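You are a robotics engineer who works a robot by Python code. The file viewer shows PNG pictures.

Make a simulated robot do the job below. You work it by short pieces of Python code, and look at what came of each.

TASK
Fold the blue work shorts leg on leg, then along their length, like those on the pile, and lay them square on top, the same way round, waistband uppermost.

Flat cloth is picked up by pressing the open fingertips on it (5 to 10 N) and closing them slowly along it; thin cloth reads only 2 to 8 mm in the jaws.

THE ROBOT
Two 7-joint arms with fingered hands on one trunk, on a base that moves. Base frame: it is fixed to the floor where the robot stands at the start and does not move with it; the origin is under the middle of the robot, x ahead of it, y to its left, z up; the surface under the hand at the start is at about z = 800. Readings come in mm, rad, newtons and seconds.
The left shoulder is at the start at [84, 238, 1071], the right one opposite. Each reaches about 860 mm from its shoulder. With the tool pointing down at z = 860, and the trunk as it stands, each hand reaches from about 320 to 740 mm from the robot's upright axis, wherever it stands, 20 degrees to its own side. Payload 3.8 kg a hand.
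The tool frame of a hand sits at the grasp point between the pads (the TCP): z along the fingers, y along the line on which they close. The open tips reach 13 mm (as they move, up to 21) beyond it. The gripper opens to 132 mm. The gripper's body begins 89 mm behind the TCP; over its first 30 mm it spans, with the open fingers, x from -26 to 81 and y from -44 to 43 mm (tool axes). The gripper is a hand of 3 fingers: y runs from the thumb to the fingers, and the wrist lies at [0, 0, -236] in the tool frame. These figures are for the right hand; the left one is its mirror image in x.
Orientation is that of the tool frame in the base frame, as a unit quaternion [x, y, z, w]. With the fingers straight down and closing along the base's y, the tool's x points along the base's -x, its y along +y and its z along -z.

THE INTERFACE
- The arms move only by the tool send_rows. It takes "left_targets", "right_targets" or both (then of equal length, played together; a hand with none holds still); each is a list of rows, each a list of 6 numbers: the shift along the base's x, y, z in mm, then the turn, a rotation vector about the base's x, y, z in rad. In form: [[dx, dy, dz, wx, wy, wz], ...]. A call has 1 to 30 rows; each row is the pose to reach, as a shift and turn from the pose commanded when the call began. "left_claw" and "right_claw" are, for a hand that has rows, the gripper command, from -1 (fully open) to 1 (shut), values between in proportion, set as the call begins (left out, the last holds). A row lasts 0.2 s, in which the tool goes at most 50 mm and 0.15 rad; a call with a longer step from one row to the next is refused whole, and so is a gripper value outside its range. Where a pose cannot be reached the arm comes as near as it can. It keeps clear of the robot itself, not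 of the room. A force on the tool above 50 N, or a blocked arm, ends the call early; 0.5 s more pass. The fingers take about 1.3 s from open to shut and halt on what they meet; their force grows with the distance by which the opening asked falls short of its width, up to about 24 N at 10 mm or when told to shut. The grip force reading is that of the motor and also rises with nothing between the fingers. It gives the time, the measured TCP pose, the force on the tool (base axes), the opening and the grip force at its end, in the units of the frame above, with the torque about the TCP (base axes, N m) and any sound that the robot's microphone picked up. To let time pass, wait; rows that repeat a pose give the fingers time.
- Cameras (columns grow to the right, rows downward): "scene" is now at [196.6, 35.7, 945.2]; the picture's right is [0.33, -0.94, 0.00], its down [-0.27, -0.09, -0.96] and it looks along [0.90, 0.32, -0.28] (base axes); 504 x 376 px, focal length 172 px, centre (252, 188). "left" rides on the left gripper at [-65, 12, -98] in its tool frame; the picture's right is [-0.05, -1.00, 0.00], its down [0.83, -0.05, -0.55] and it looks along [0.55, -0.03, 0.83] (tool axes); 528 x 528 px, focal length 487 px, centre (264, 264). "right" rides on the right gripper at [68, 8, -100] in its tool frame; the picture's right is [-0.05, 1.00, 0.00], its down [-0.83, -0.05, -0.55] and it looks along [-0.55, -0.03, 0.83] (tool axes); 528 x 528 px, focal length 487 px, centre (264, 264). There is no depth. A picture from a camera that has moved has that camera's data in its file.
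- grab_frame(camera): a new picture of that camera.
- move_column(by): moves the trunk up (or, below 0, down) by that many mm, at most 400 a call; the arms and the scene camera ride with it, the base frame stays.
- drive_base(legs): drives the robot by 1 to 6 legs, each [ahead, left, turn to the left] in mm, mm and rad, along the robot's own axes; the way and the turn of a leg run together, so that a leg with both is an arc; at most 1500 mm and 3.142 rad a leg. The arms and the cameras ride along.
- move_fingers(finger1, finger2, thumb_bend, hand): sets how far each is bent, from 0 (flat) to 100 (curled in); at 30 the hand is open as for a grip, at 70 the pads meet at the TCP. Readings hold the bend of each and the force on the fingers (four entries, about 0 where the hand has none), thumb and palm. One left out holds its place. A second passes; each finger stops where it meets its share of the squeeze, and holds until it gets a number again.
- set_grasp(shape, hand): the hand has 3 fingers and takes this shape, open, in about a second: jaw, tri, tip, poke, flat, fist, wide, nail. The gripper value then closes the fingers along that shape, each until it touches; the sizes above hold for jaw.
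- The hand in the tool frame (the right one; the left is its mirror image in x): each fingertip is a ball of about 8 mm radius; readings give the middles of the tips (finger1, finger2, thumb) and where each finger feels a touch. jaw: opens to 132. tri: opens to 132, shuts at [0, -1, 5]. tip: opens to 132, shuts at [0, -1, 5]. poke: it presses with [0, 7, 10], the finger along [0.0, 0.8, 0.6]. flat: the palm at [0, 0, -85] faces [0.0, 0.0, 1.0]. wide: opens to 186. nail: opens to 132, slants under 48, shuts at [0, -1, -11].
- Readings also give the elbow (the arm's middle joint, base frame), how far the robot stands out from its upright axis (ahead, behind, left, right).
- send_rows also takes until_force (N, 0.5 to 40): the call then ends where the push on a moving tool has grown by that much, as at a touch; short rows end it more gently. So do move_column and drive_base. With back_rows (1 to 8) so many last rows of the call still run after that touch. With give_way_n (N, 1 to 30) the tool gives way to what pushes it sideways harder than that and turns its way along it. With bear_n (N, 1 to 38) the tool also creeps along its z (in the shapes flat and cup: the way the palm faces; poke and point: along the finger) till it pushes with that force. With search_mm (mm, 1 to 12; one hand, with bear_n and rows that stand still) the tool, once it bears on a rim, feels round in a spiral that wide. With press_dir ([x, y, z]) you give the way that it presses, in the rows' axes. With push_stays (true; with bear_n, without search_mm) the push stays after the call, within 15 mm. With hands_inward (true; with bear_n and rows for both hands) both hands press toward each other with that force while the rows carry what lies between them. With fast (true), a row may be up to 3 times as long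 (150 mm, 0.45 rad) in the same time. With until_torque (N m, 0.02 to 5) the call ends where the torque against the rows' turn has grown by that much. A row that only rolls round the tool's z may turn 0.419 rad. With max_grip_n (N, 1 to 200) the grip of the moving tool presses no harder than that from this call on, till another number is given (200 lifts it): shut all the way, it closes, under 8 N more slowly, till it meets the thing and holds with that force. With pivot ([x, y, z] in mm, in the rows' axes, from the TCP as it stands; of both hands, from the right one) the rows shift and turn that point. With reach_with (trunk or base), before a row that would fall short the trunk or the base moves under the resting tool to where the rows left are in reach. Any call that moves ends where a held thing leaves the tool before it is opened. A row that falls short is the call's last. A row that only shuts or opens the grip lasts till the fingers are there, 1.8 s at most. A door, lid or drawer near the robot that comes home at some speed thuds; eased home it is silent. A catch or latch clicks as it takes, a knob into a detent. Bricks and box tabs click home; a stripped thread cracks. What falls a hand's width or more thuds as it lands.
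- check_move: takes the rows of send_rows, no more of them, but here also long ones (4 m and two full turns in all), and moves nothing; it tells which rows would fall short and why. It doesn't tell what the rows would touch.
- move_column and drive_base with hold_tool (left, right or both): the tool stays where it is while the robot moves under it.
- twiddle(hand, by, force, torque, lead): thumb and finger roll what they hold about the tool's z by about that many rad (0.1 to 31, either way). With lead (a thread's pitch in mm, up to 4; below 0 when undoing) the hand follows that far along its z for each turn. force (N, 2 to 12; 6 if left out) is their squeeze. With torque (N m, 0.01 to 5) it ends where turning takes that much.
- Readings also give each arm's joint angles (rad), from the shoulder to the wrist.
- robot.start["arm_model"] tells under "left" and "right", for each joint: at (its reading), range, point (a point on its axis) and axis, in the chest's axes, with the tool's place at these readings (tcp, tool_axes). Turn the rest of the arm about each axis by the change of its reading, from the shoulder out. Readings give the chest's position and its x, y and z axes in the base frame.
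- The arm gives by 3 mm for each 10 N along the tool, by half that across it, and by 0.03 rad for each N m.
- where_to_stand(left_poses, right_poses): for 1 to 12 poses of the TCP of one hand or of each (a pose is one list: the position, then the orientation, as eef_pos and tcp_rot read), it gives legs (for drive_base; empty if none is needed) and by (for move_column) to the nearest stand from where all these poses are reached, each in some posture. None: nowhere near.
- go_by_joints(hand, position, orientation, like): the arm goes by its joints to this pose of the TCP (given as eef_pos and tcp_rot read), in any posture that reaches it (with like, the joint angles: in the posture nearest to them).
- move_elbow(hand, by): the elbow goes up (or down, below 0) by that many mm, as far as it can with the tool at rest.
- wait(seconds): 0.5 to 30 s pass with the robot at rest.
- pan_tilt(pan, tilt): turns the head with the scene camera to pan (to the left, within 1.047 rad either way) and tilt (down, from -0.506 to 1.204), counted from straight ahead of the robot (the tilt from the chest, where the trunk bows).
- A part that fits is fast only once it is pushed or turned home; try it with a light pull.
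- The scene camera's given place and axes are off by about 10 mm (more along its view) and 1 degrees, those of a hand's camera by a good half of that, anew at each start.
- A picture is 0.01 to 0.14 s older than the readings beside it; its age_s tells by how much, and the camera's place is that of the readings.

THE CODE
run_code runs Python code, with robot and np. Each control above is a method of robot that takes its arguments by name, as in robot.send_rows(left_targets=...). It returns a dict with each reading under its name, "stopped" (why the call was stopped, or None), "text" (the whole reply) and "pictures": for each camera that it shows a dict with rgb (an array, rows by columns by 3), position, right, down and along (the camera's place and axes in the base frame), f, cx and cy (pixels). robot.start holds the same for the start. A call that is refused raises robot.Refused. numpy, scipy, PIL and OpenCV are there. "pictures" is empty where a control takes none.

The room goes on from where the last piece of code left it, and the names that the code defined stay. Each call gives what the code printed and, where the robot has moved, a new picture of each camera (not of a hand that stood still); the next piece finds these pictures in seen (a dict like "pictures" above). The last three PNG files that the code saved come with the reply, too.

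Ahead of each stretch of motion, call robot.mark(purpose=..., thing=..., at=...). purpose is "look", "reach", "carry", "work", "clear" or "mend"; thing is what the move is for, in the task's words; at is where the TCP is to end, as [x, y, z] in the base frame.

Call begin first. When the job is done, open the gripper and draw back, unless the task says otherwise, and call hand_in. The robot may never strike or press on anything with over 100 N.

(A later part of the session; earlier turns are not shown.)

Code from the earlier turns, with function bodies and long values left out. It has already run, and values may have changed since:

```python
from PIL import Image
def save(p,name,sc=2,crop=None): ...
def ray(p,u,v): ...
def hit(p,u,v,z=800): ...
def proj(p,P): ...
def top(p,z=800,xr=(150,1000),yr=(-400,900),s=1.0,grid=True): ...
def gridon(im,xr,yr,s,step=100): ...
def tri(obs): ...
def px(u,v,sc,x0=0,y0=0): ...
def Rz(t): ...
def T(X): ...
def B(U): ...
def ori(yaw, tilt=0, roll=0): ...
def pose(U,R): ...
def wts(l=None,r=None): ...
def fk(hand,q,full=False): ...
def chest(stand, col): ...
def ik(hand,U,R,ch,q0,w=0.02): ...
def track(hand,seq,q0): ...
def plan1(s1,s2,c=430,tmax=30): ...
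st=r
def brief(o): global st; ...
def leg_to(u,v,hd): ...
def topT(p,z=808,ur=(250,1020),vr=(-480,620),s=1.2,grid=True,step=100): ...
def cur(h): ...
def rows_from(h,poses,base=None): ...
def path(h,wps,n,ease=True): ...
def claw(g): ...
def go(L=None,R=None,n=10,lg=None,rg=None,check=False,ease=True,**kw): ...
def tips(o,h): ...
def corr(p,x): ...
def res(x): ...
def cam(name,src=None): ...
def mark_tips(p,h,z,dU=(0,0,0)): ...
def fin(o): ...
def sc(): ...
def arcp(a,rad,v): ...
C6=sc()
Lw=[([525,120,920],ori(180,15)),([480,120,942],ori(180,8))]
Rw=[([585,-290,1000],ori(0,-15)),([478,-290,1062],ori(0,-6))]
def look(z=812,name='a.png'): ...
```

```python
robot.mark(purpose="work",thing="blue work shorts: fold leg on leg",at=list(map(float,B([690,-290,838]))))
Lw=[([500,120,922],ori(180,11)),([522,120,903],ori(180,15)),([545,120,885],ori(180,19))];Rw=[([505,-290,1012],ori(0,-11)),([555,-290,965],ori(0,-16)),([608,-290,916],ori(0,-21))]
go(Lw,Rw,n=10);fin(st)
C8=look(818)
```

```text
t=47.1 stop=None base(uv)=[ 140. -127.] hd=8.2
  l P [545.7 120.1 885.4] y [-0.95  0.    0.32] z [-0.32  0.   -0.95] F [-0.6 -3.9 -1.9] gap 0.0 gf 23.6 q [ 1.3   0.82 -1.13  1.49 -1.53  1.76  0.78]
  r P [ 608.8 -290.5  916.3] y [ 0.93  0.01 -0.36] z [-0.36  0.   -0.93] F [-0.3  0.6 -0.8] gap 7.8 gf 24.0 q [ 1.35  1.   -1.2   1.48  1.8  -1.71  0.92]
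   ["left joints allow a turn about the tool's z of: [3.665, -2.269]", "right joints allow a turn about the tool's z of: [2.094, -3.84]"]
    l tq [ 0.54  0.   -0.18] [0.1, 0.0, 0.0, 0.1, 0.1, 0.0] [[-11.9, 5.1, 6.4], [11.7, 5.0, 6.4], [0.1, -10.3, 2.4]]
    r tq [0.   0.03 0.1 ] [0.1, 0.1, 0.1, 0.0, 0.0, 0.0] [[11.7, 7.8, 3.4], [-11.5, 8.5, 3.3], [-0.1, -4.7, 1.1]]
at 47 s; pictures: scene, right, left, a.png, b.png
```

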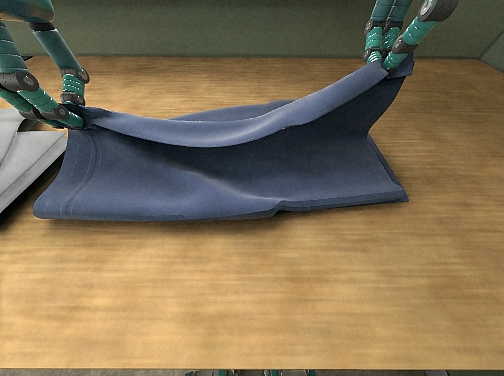

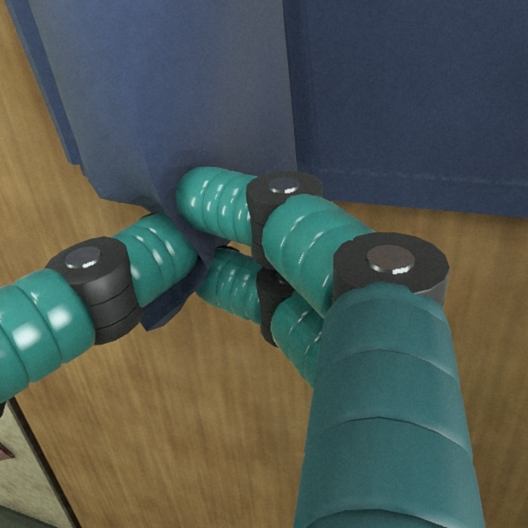

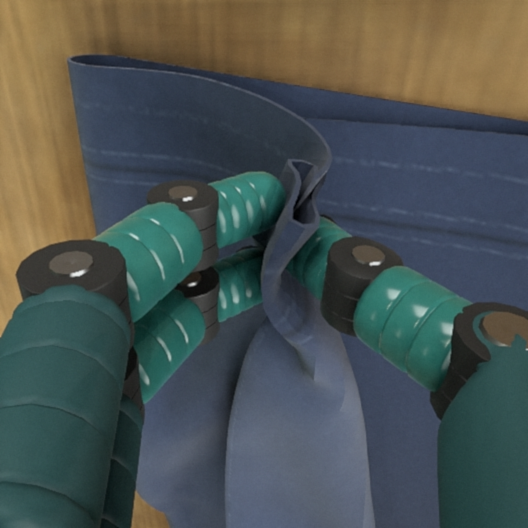

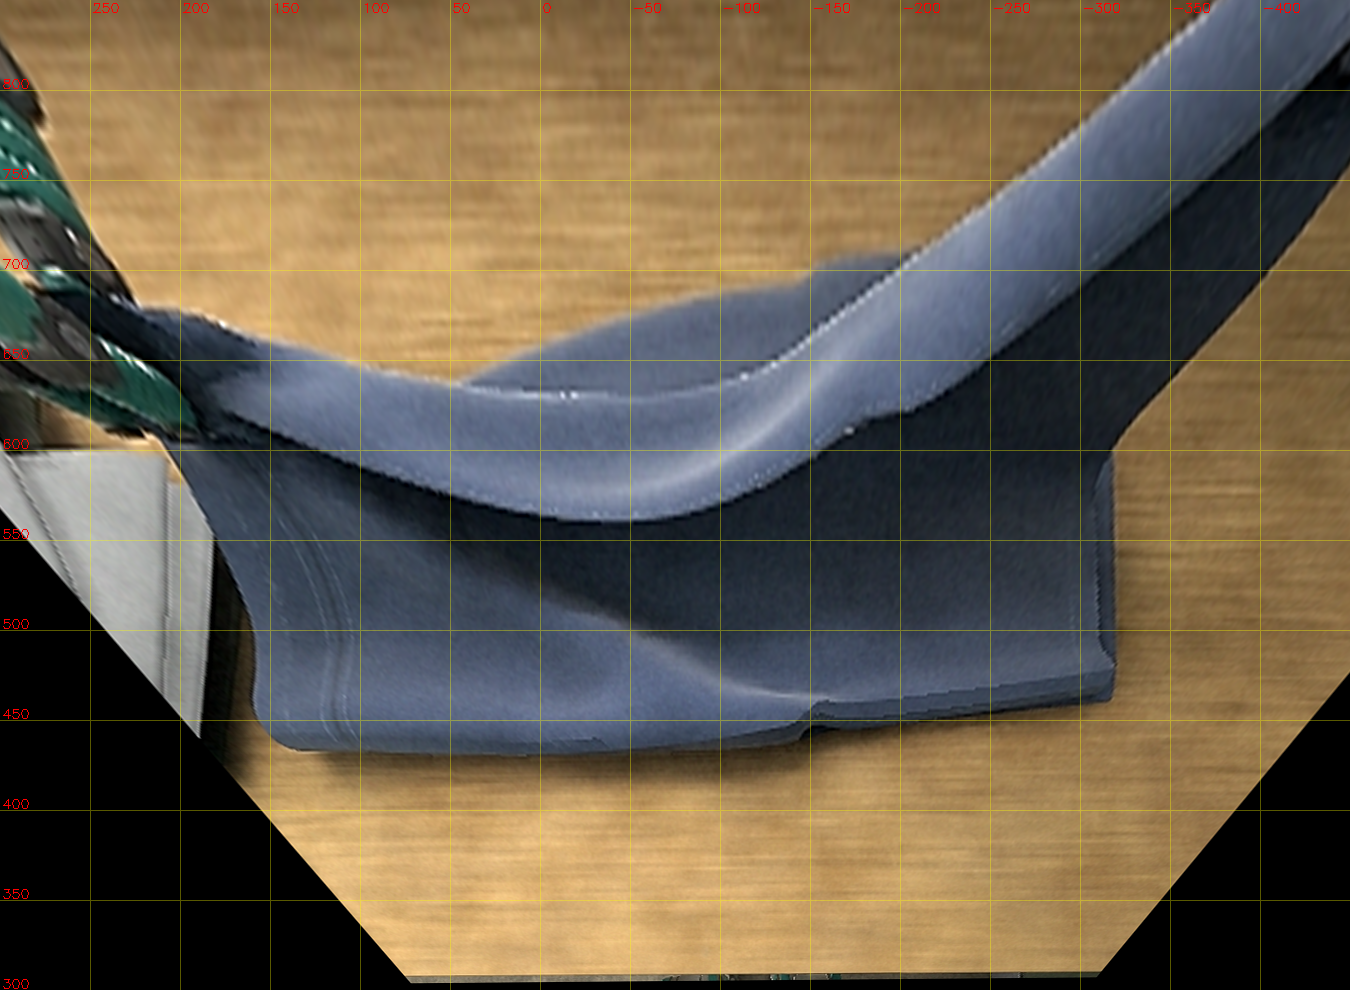

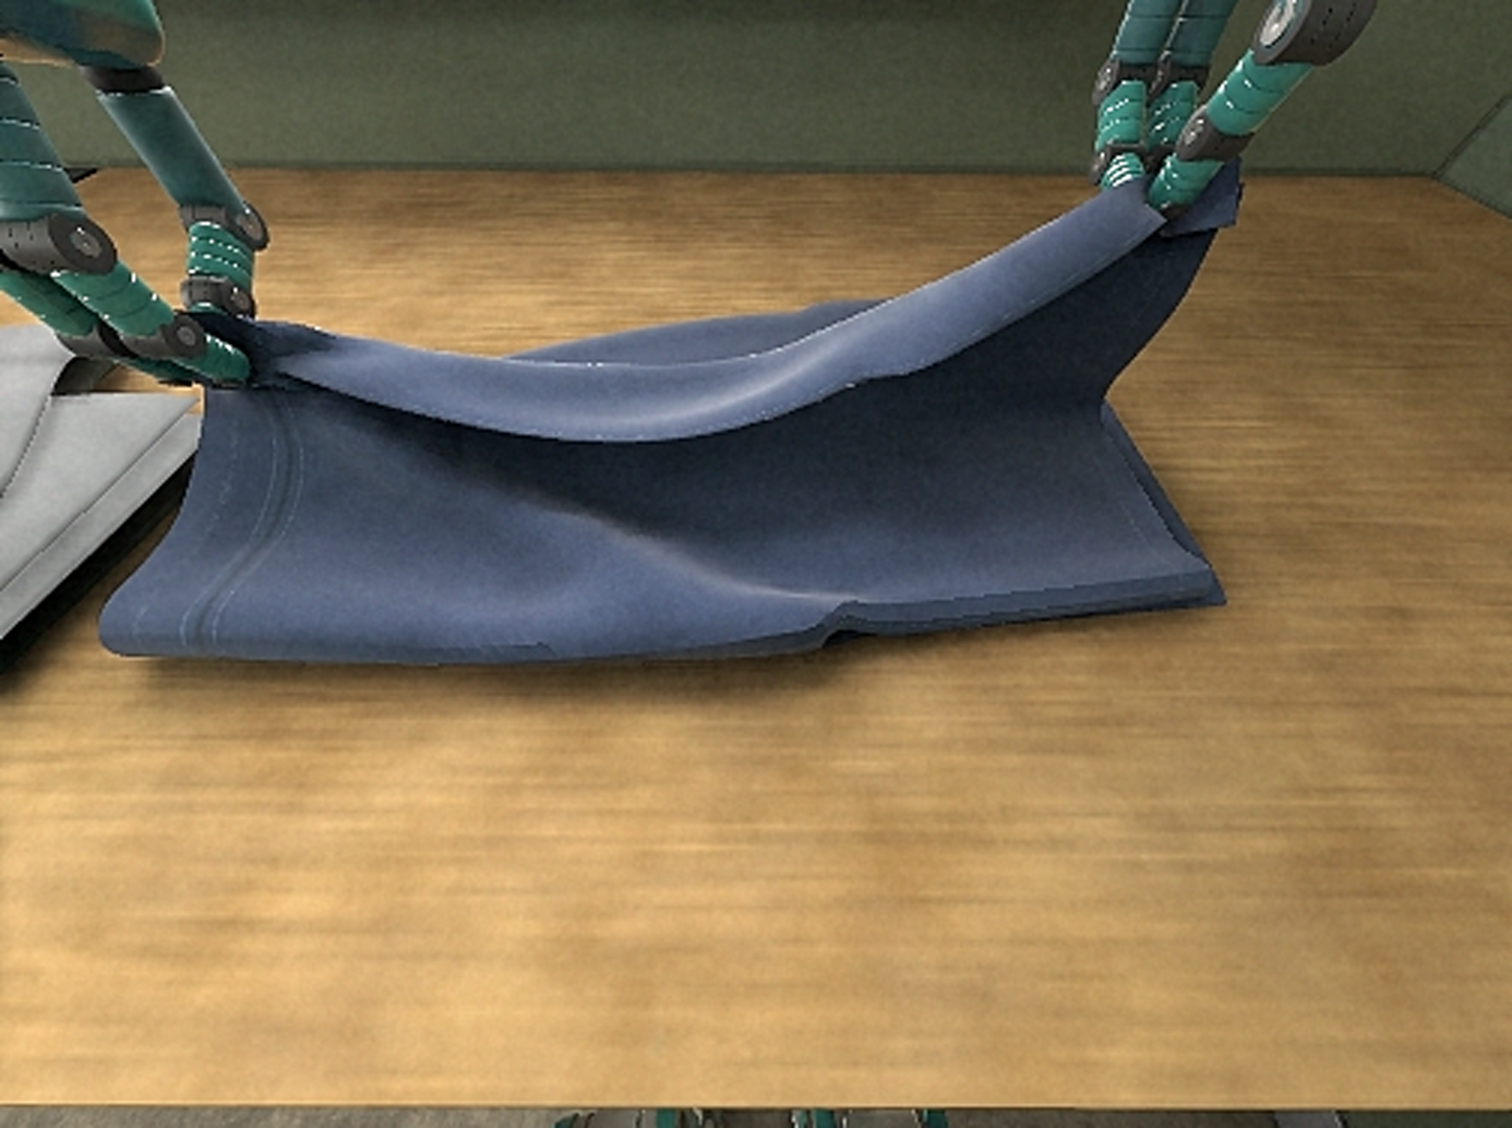

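```python
Lw=[([578,120,866],ori(180,24)),([598,120,844],ori(180,28))];Rw=[([655,-294,876],ori(0,-25)),([688,-296,842],ori(0,-28))]
go(Lw,Rw,n=8);fin(st)
C9=look(818)
```

```text
t=49.5 stop=None base(uv)=[ 139. -127.] hd=8.2
  l P [596.7 120.4 844.2] y [-0.88 -0.    0.47] z [-0.47  0.   -0.88] F [-1.1 -4.3 -2.5] gap 0.0 gf 24.0 q [ 1.38  0.51 -1.22  0.82 -1.54  1.84  0.43]
  r P [ 686.6 -295.3  841.1] y [ 0.88 -0.01 -0.47] z [-0.47 -0.   -0.88] F [-0.7  0.6 -0.9] gap 7.8 gf 23.9 q [ 1.39  0.57 -1.27  0.55  1.71 -1.79  0.4 ]
   ["left joints allow a turn about the tool's z of: [3.316, -2.443]", "right joints allow a turn about the tool's z of: [2.618, -3.316]"]
    l tq [ 0.6   0.1  -0.32] [0.1, 0.0, 0.0, 0.1, 0.0, 0.0] [[-11.9, 5.1, 6.4], [11.7, 5.0, 6.4], [0.1, -10.3, 2.4]]
    r tq [0.01 0.03 0.12] [0.0, 0.0, 0.0, 0.0, 0.1, 0.0] [[11.7, 7.8, 3.4], [-11.5, 8.5, 3.3], [-0.1, -4.7, 1.1]]
at 50 s; pictures: scene, right, left, a.png, b.png
```

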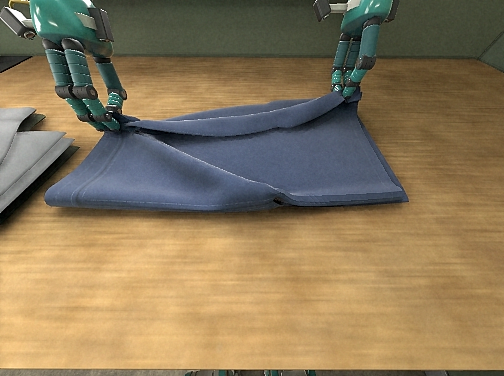

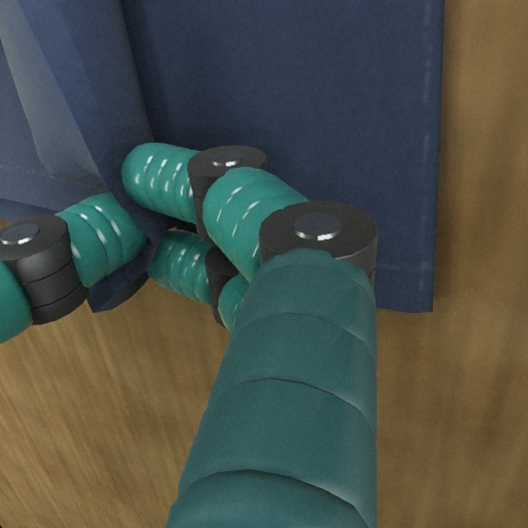

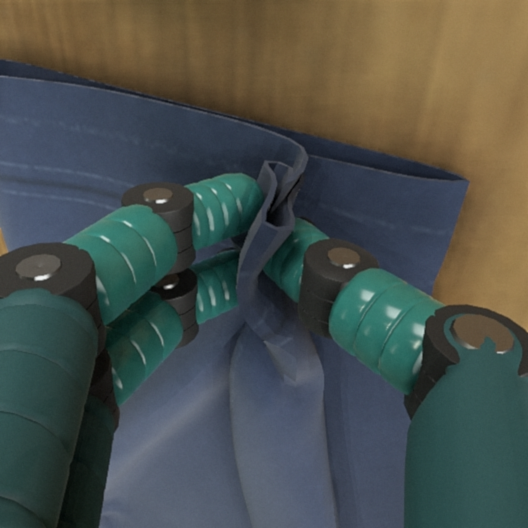

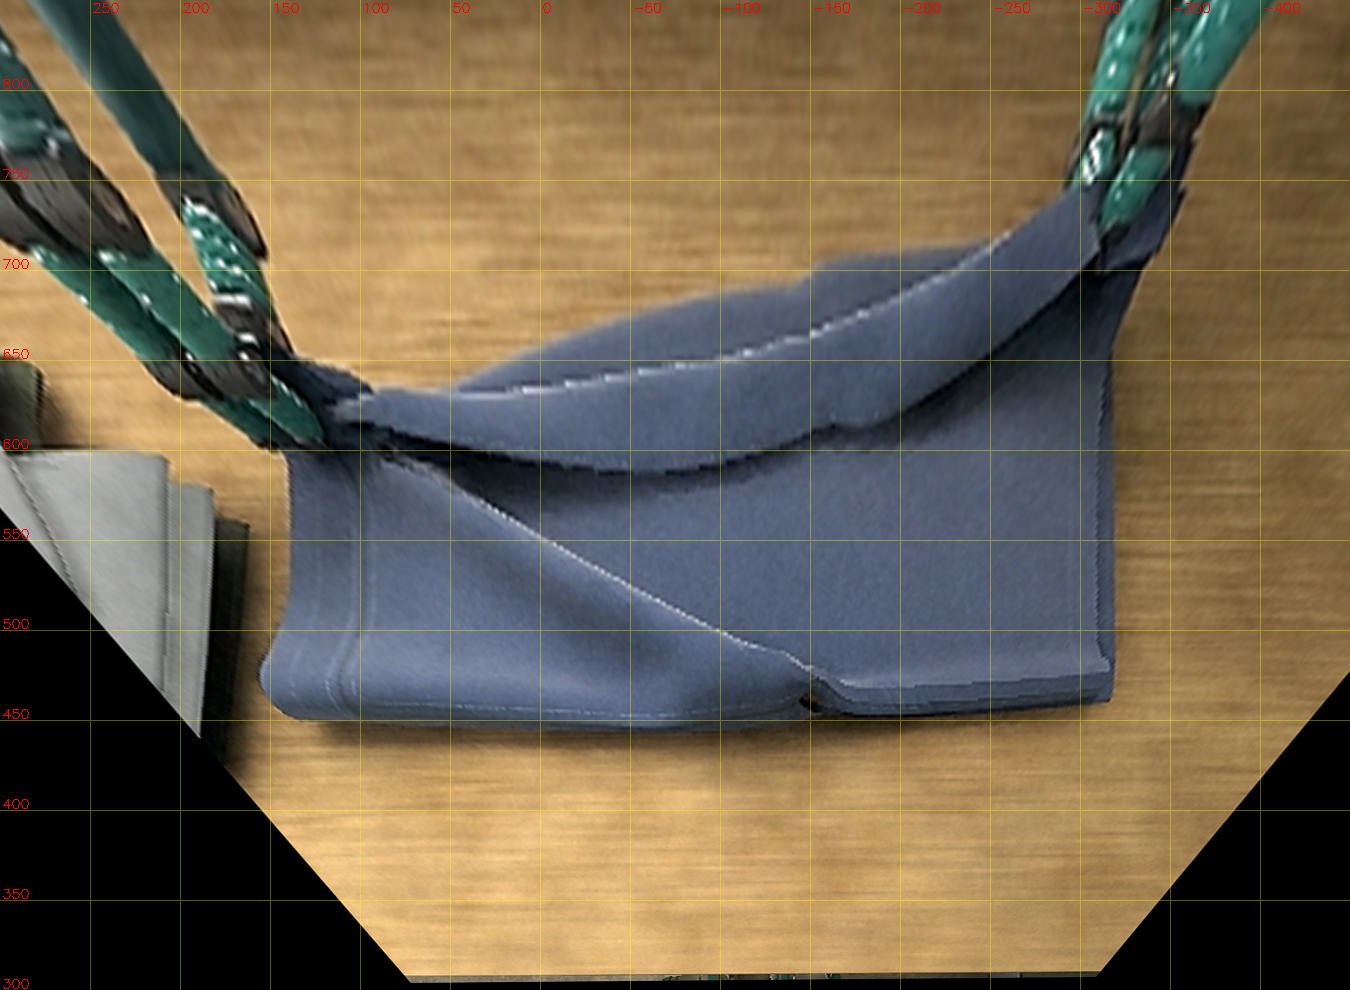

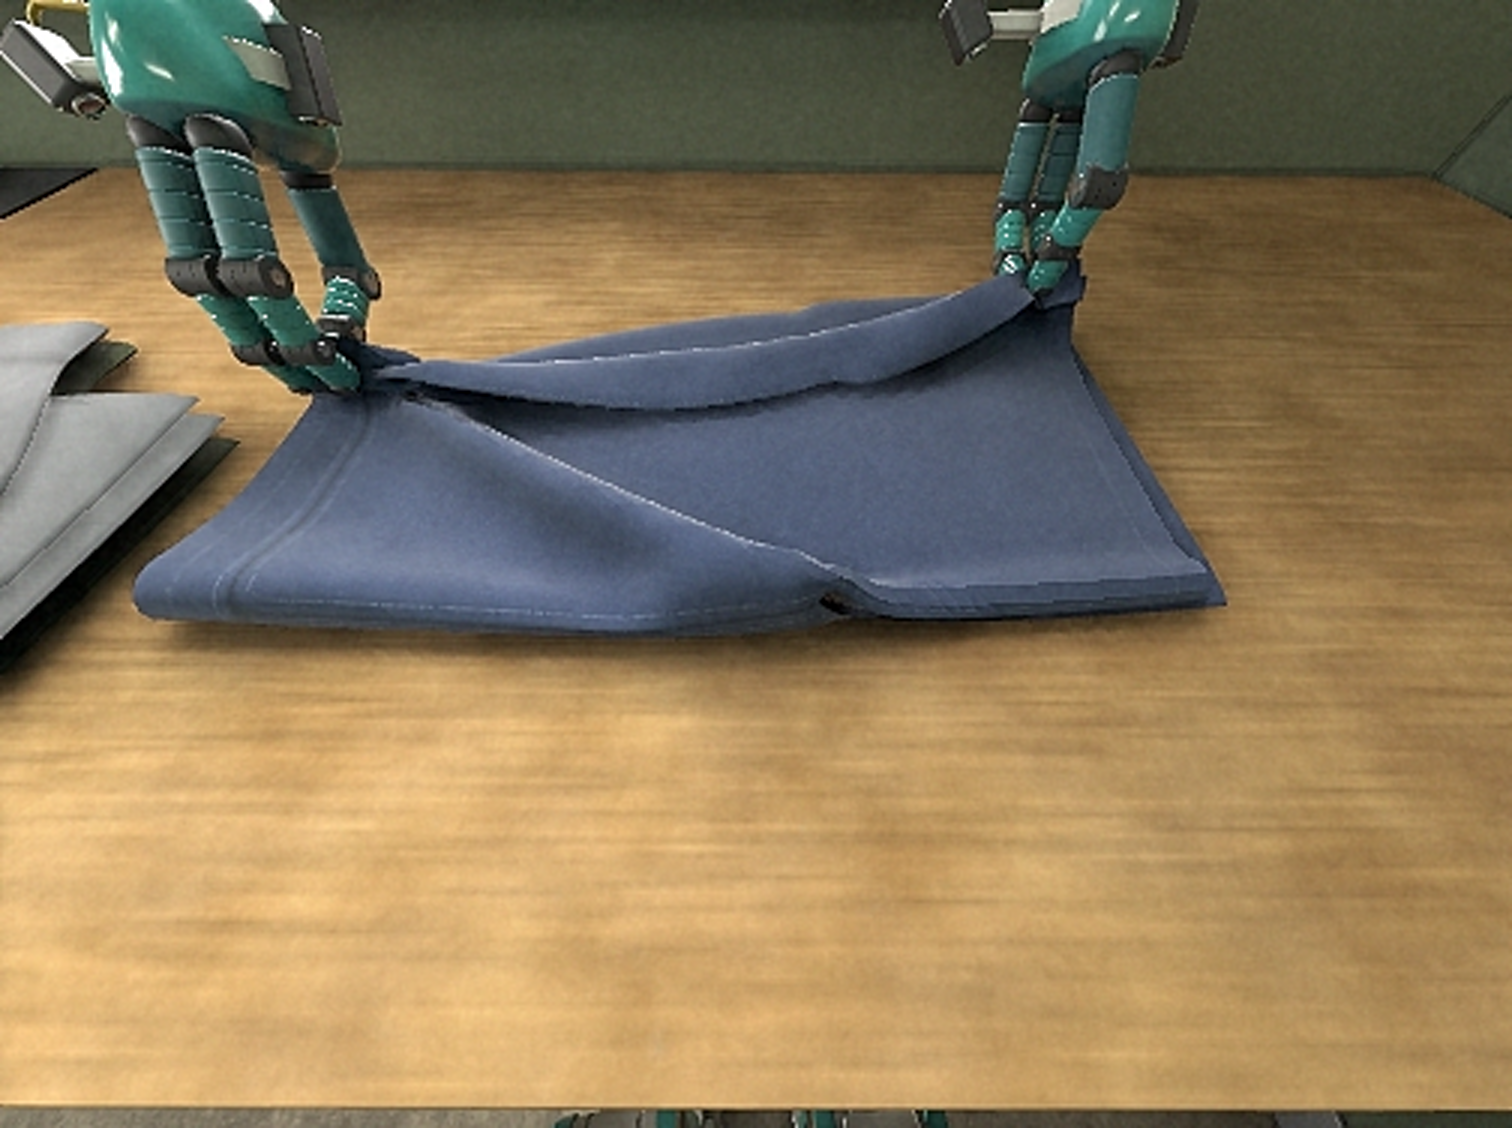

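```python
robot.mark(purpose="clear",thing="blue work shorts",at=list(map(float,B([780,-296,838]))))
Lw=[([598,120,845],ori(180,26)),([606,120,843],ori(180,20)),([630,120,840],ori(180,12))];Rw=[([688,-296,843],ori(0,-26)),([696,-296,842],ori(0,-20)),([722,-296,838],ori(0,-12))]
go(Lw,Rw,n=6,lg=50,rg=50);fin(st)
C10=look(818)
```

```text
t=51.3 stop=None base(uv)=[ 140. -127.] hd=8.2
  l P [631.3 119.9 839.9] y [-0.98 -0.    0.21] z [-0.21 -0.   -0.98] F [-0.6 -2.6 -1. ] gap 50.5 gf 0.0 q [ 1.34  0.63 -1.19  1.09 -1.65  1.62  0.55]
  r P [ 723.  -295.9  839. ] y [ 0.98  0.01 -0.21] z [-0.21 -0.   -0.98] F [-0.5  0.3 -0.7] gap 50.8 gf 0.1 q [ 1.37  0.73 -1.29  0.89  1.64 -1.54  0.56]
   ["left joints allow a turn about the tool's z of: [3.491, -2.443]", "right joints allow a turn about the tool's z of: [2.443, -3.491]"]
    l tq [ 0.44 -0.04 -0.1 ] [0.0, 0.0, 0.0, 0.0, 0.1, 0.1] [[-12.2, 33.3, 4.9], [11.9, 33.1, 6.0], [-0.2, -33.4, 4.0]]
    r tq [0.   0.   0.08] [0.0, 0.0, 0.0, 0.0, 0.0, 0.0] [[11.6, 33.1, 5.5], [-12.3, 32.6, 5.9], [-0.3, -33.9, 4.2]]
at 51 s; pictures: scene, right, left, a.png, b.png
```

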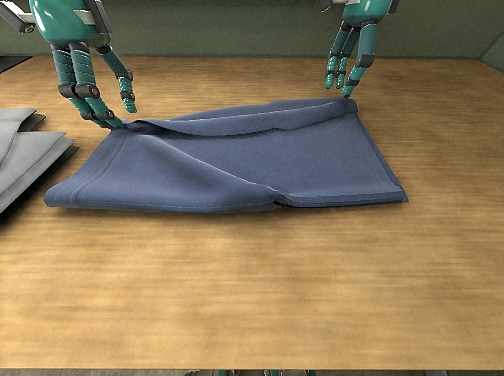

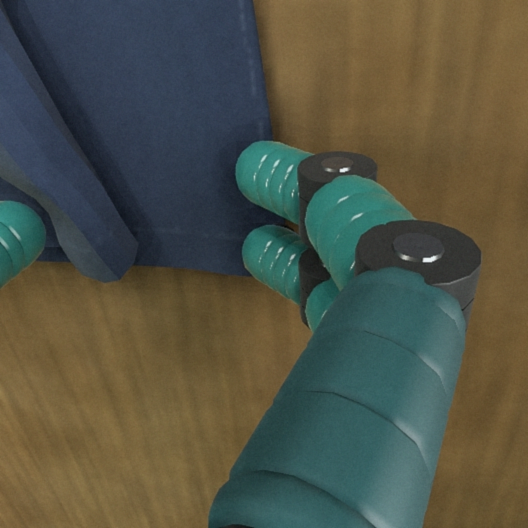

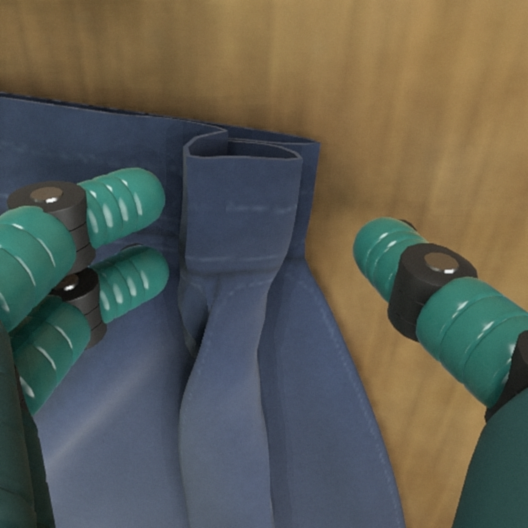

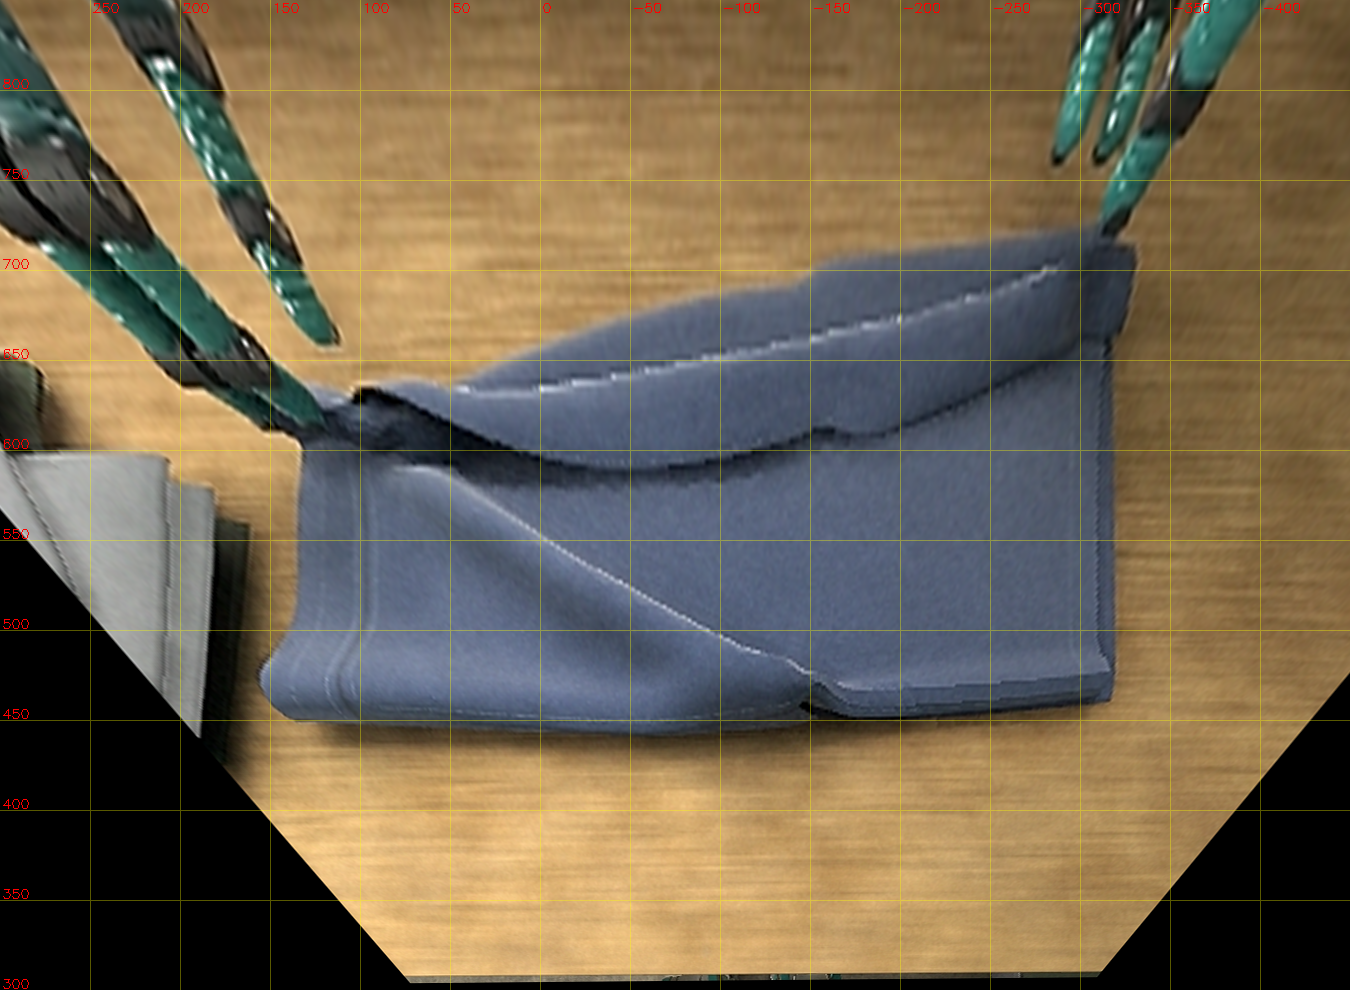

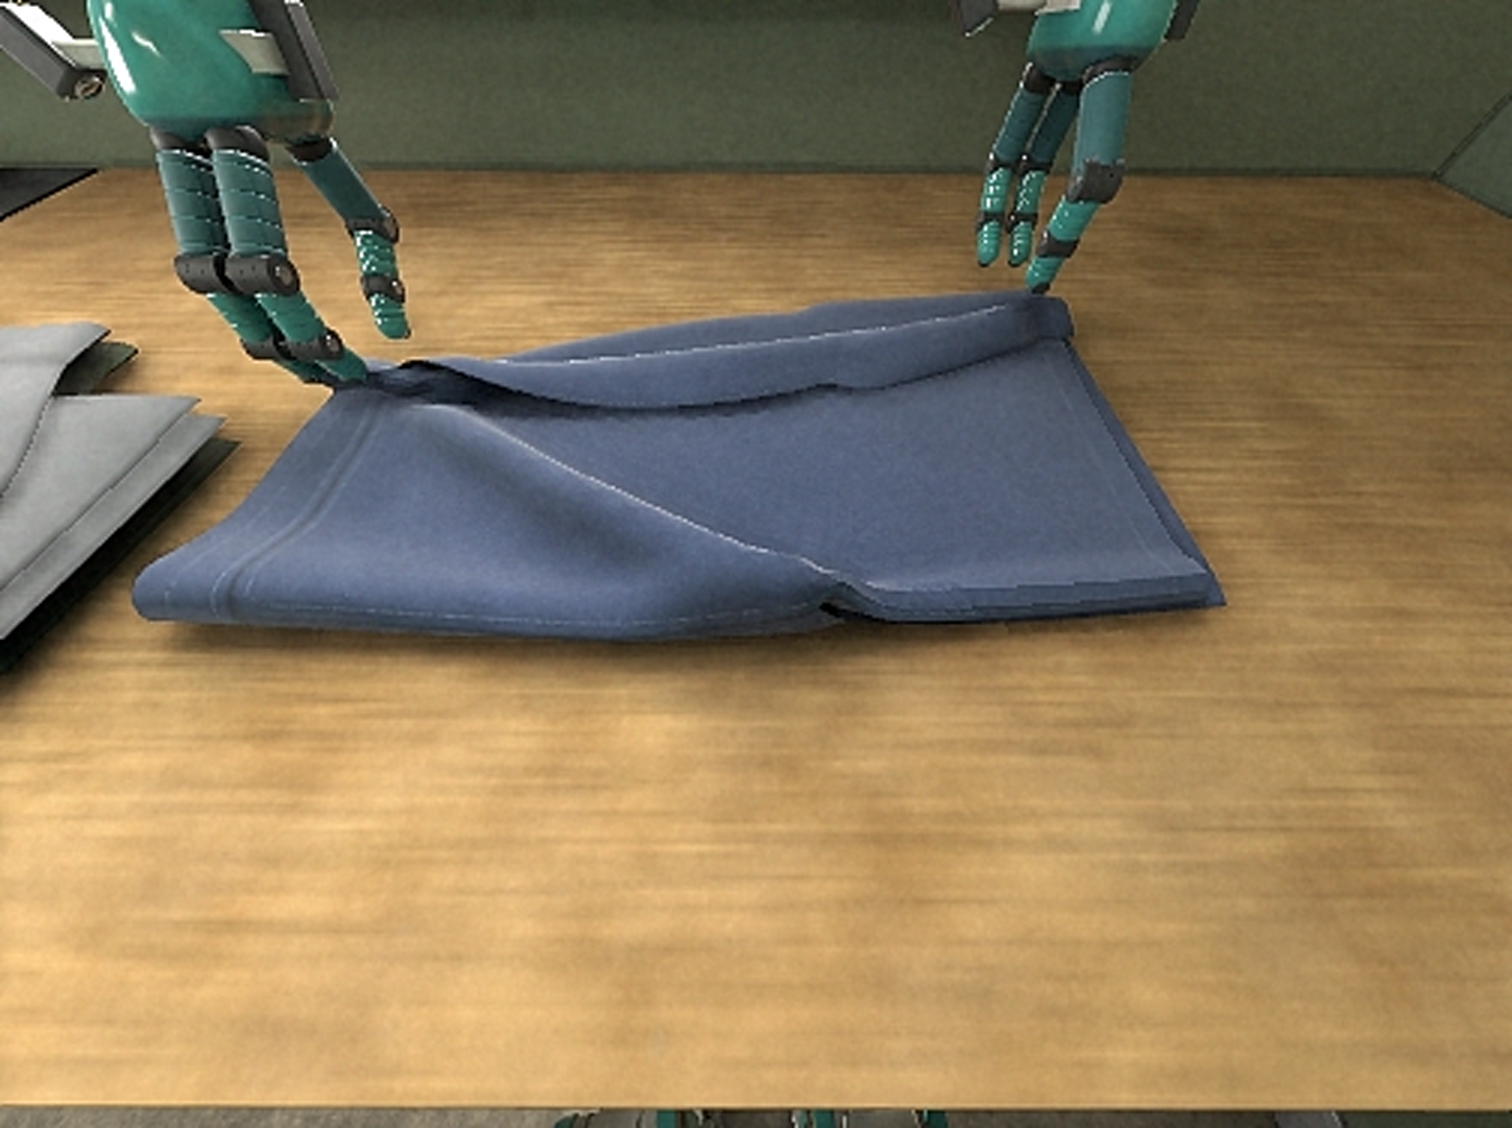

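```python
robot.mark(purpose="work",thing="blue work shorts: roll the upper leg's margin flat",at=list(map(float,B([765,-210,830]))))
Lw=[([615,85,868],ori(180,2)),([592,10,866],ori(180,-10)),([590,-15,837],ori(180,-15))];Rw=[([685,-275,866],ori(0,-2)),([622,-225,862],ori(0,10)),([612,-210,830],ori(0,15))]
go(Lw,Rw,n=10,check=True)
go(Lw,Rw,n=10);fin(st)
C11=look(818)
```

```text
every row is in reach
left fingertips at the last pose, as now bent (base frame): [[509.0, 231.0, 823.0], [519.0, 209.0, 823.0], [572.0, 247.0, 842.0]]
right fingertips at the last pose, as now bent (base frame): [[669.0, 89.0, 833.0], [679.0, 67.0, 833.0], [615.0, 51.0, 817.0]]
t=53.6 stop=None base(uv)=[ 140. -127.] hd=8.2
  l P [589.6 -14.9 836.9] y [-0.97  0.   -0.25] z [ 0.25  0.   -0.97] F [-0.4 -0.2  1.1] gap 50.5 gf 0.1 q [ 1.28  0.63 -1.27  1.78 -2.13  1.43  1.26]
  r P [ 611.2 -209.5  829.8] y [ 0.97 -0.01  0.26] z [ 0.26 -0.   -0.97] F [-0.1  0.6 -0.5] gap 50.8 gf 0.0 q [ 1.29  0.92 -1.39  1.94  1.04 -1.33  1.54]
   ["left joints allow a turn about the tool's z of: [4.538, -2.269]", "right joints allow a turn about the tool's z of: [2.269, -5.061]"]
    l tq [ 0.05 -0.03  0.  ] [0.0, 0.0, 0.0, 0.1, 0.0, 0.0] [[-12.2, 33.3, 4.9], [11.9, 33.1, 6.0], [-0.2, -33.4, 4.0]]
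    r tq [-0.03  0.03  0.02] [0.1, 0.0, 0.0, 0.0, 0.1, 0.1] [[11.6, 33.1, 5.5], [-12.3, 32.6, 5.9], [-0.3, -33.9, 4.2]]
at 54 s; pictures: scene, right, left, a.png, b.png
```

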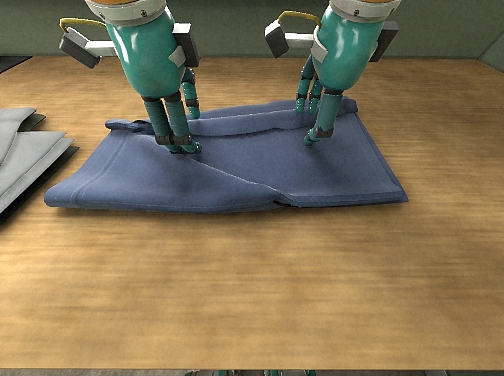

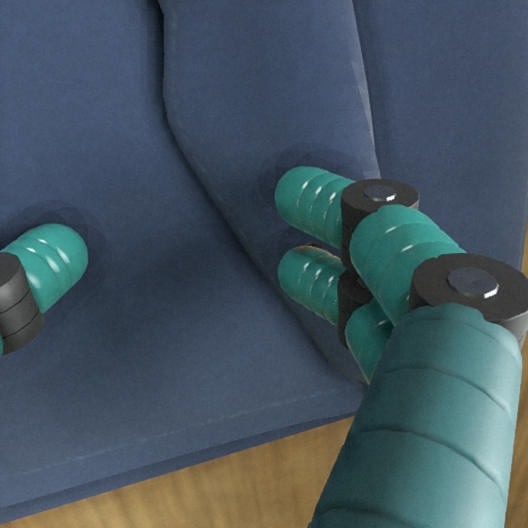

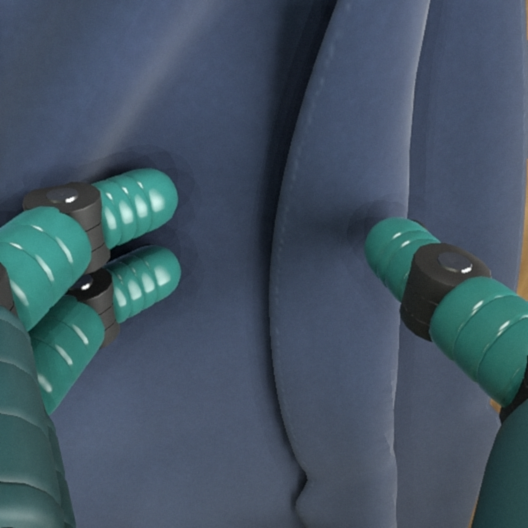

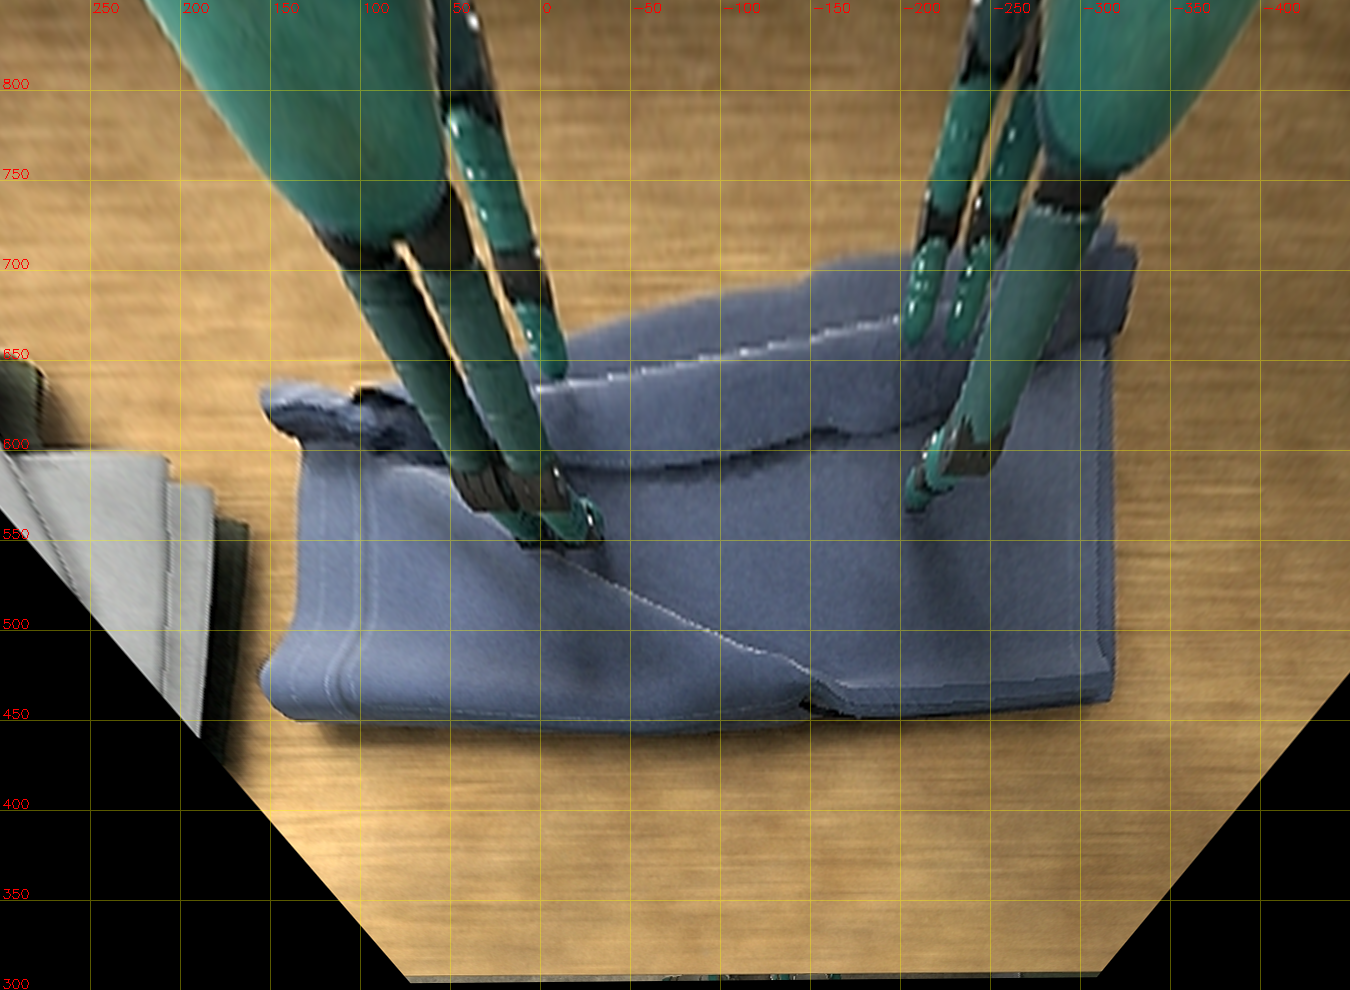

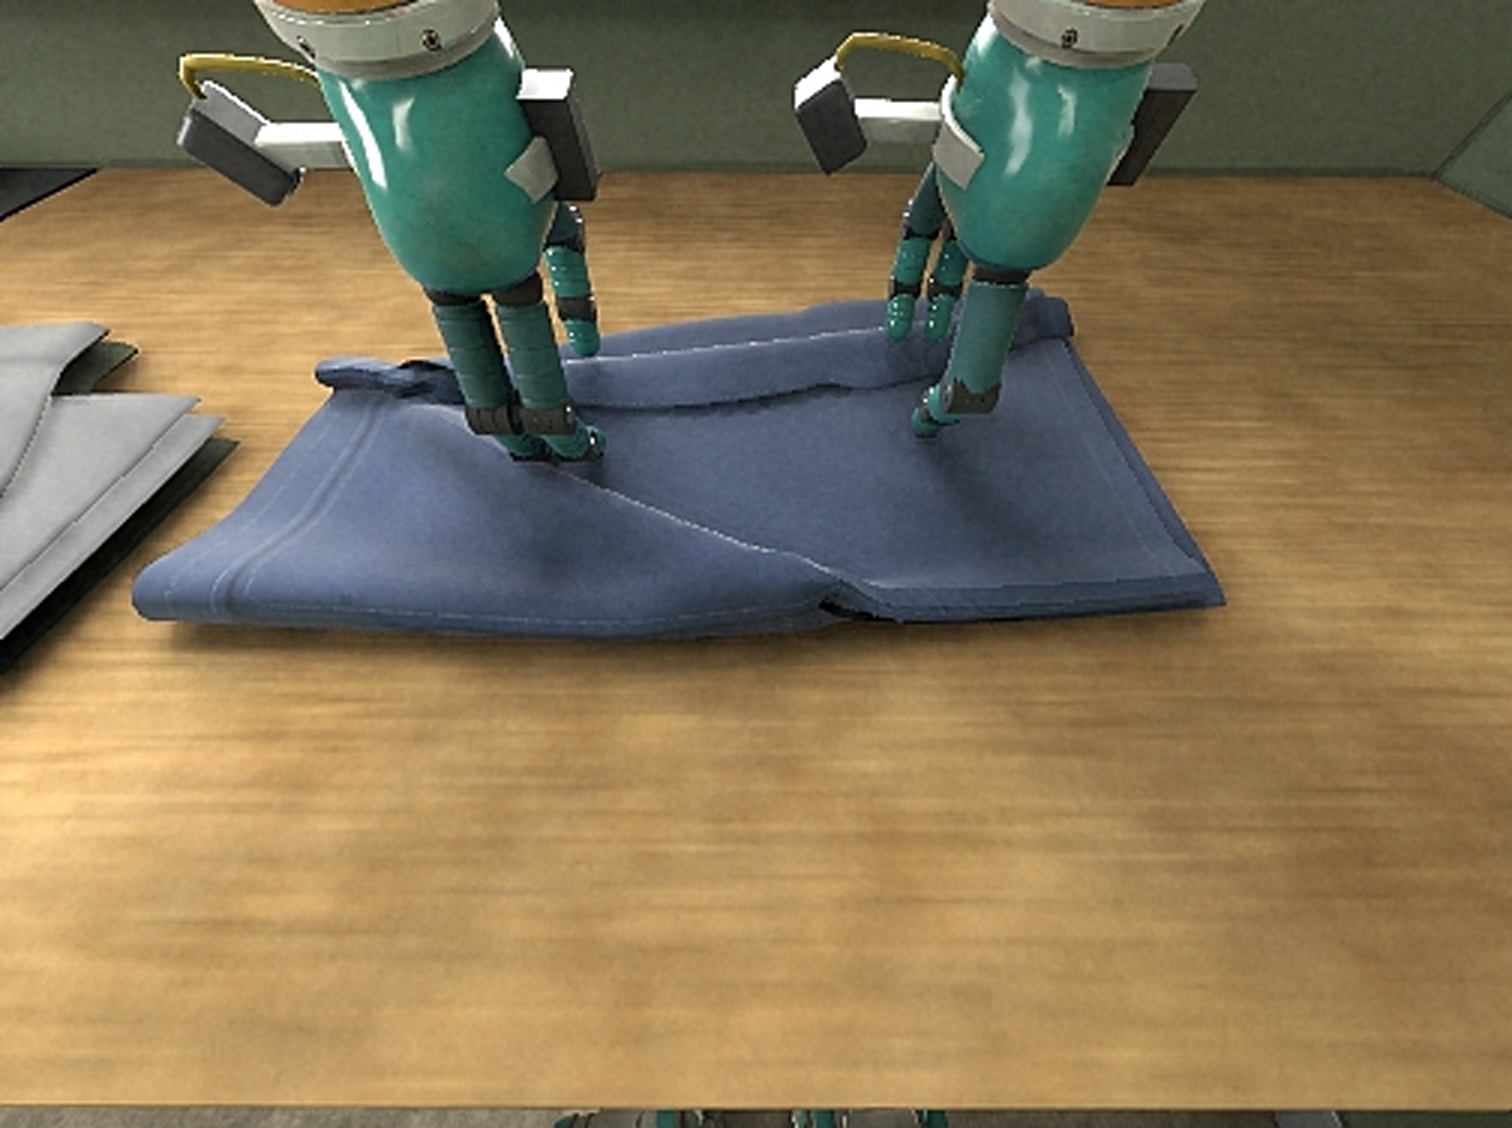

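```python
Lw=[([665,-15,836],ori(180,-15))];Rw=[([700,-210,828],ori(0,15))]
go(Lw,Rw,n=8);fin(st)
C12=look(818)
```

```text
t=55.7 stop=None base(uv)=[ 140. -127.] hd=8.2
  l P [664.7 -15.3 835.5] y [-0.97  0.   -0.26] z [ 0.26  0.   -0.97] F [-0.4 -0.1  1.1] gap 50.5 gf 0.0 q [ 1.34  0.53 -1.24  1.44 -2.07  1.34  1.05]
  r P [ 700.4 -210.4  827.9] y [0.97 0.   0.26] z [ 0.26 -0.   -0.97] F [-0.3  0.3 -0.7] gap 50.8 gf 0.0 q [ 1.34  0.83 -1.37  1.58  1.15 -1.23  1.25]
   ["left joints allow a turn about the tool's z of: [4.189, -2.443]", "right joints allow a turn about the tool's z of: [2.967, -4.363]"]
    l tq [ 0.03 -0.    0.  ] [0.0, 0.1, 0.1, 0.0, 0.0, 0.1] [[-12.2, 33.3, 4.9], [11.9, 33.1, 6.0], [-0.2, -33.4, 4.0]]
    r tq [ 0.   -0.01  0.03] [0.0, 0.0, 0.0, 0.1, 0.0, 0.0] [[11.6, 33.1, 5.5], [-12.3, 32.6, 5.9], [-0.3, -33.9, 4.2]]
at 56 s; pictures: scene, right, left, a.png, b.png
```

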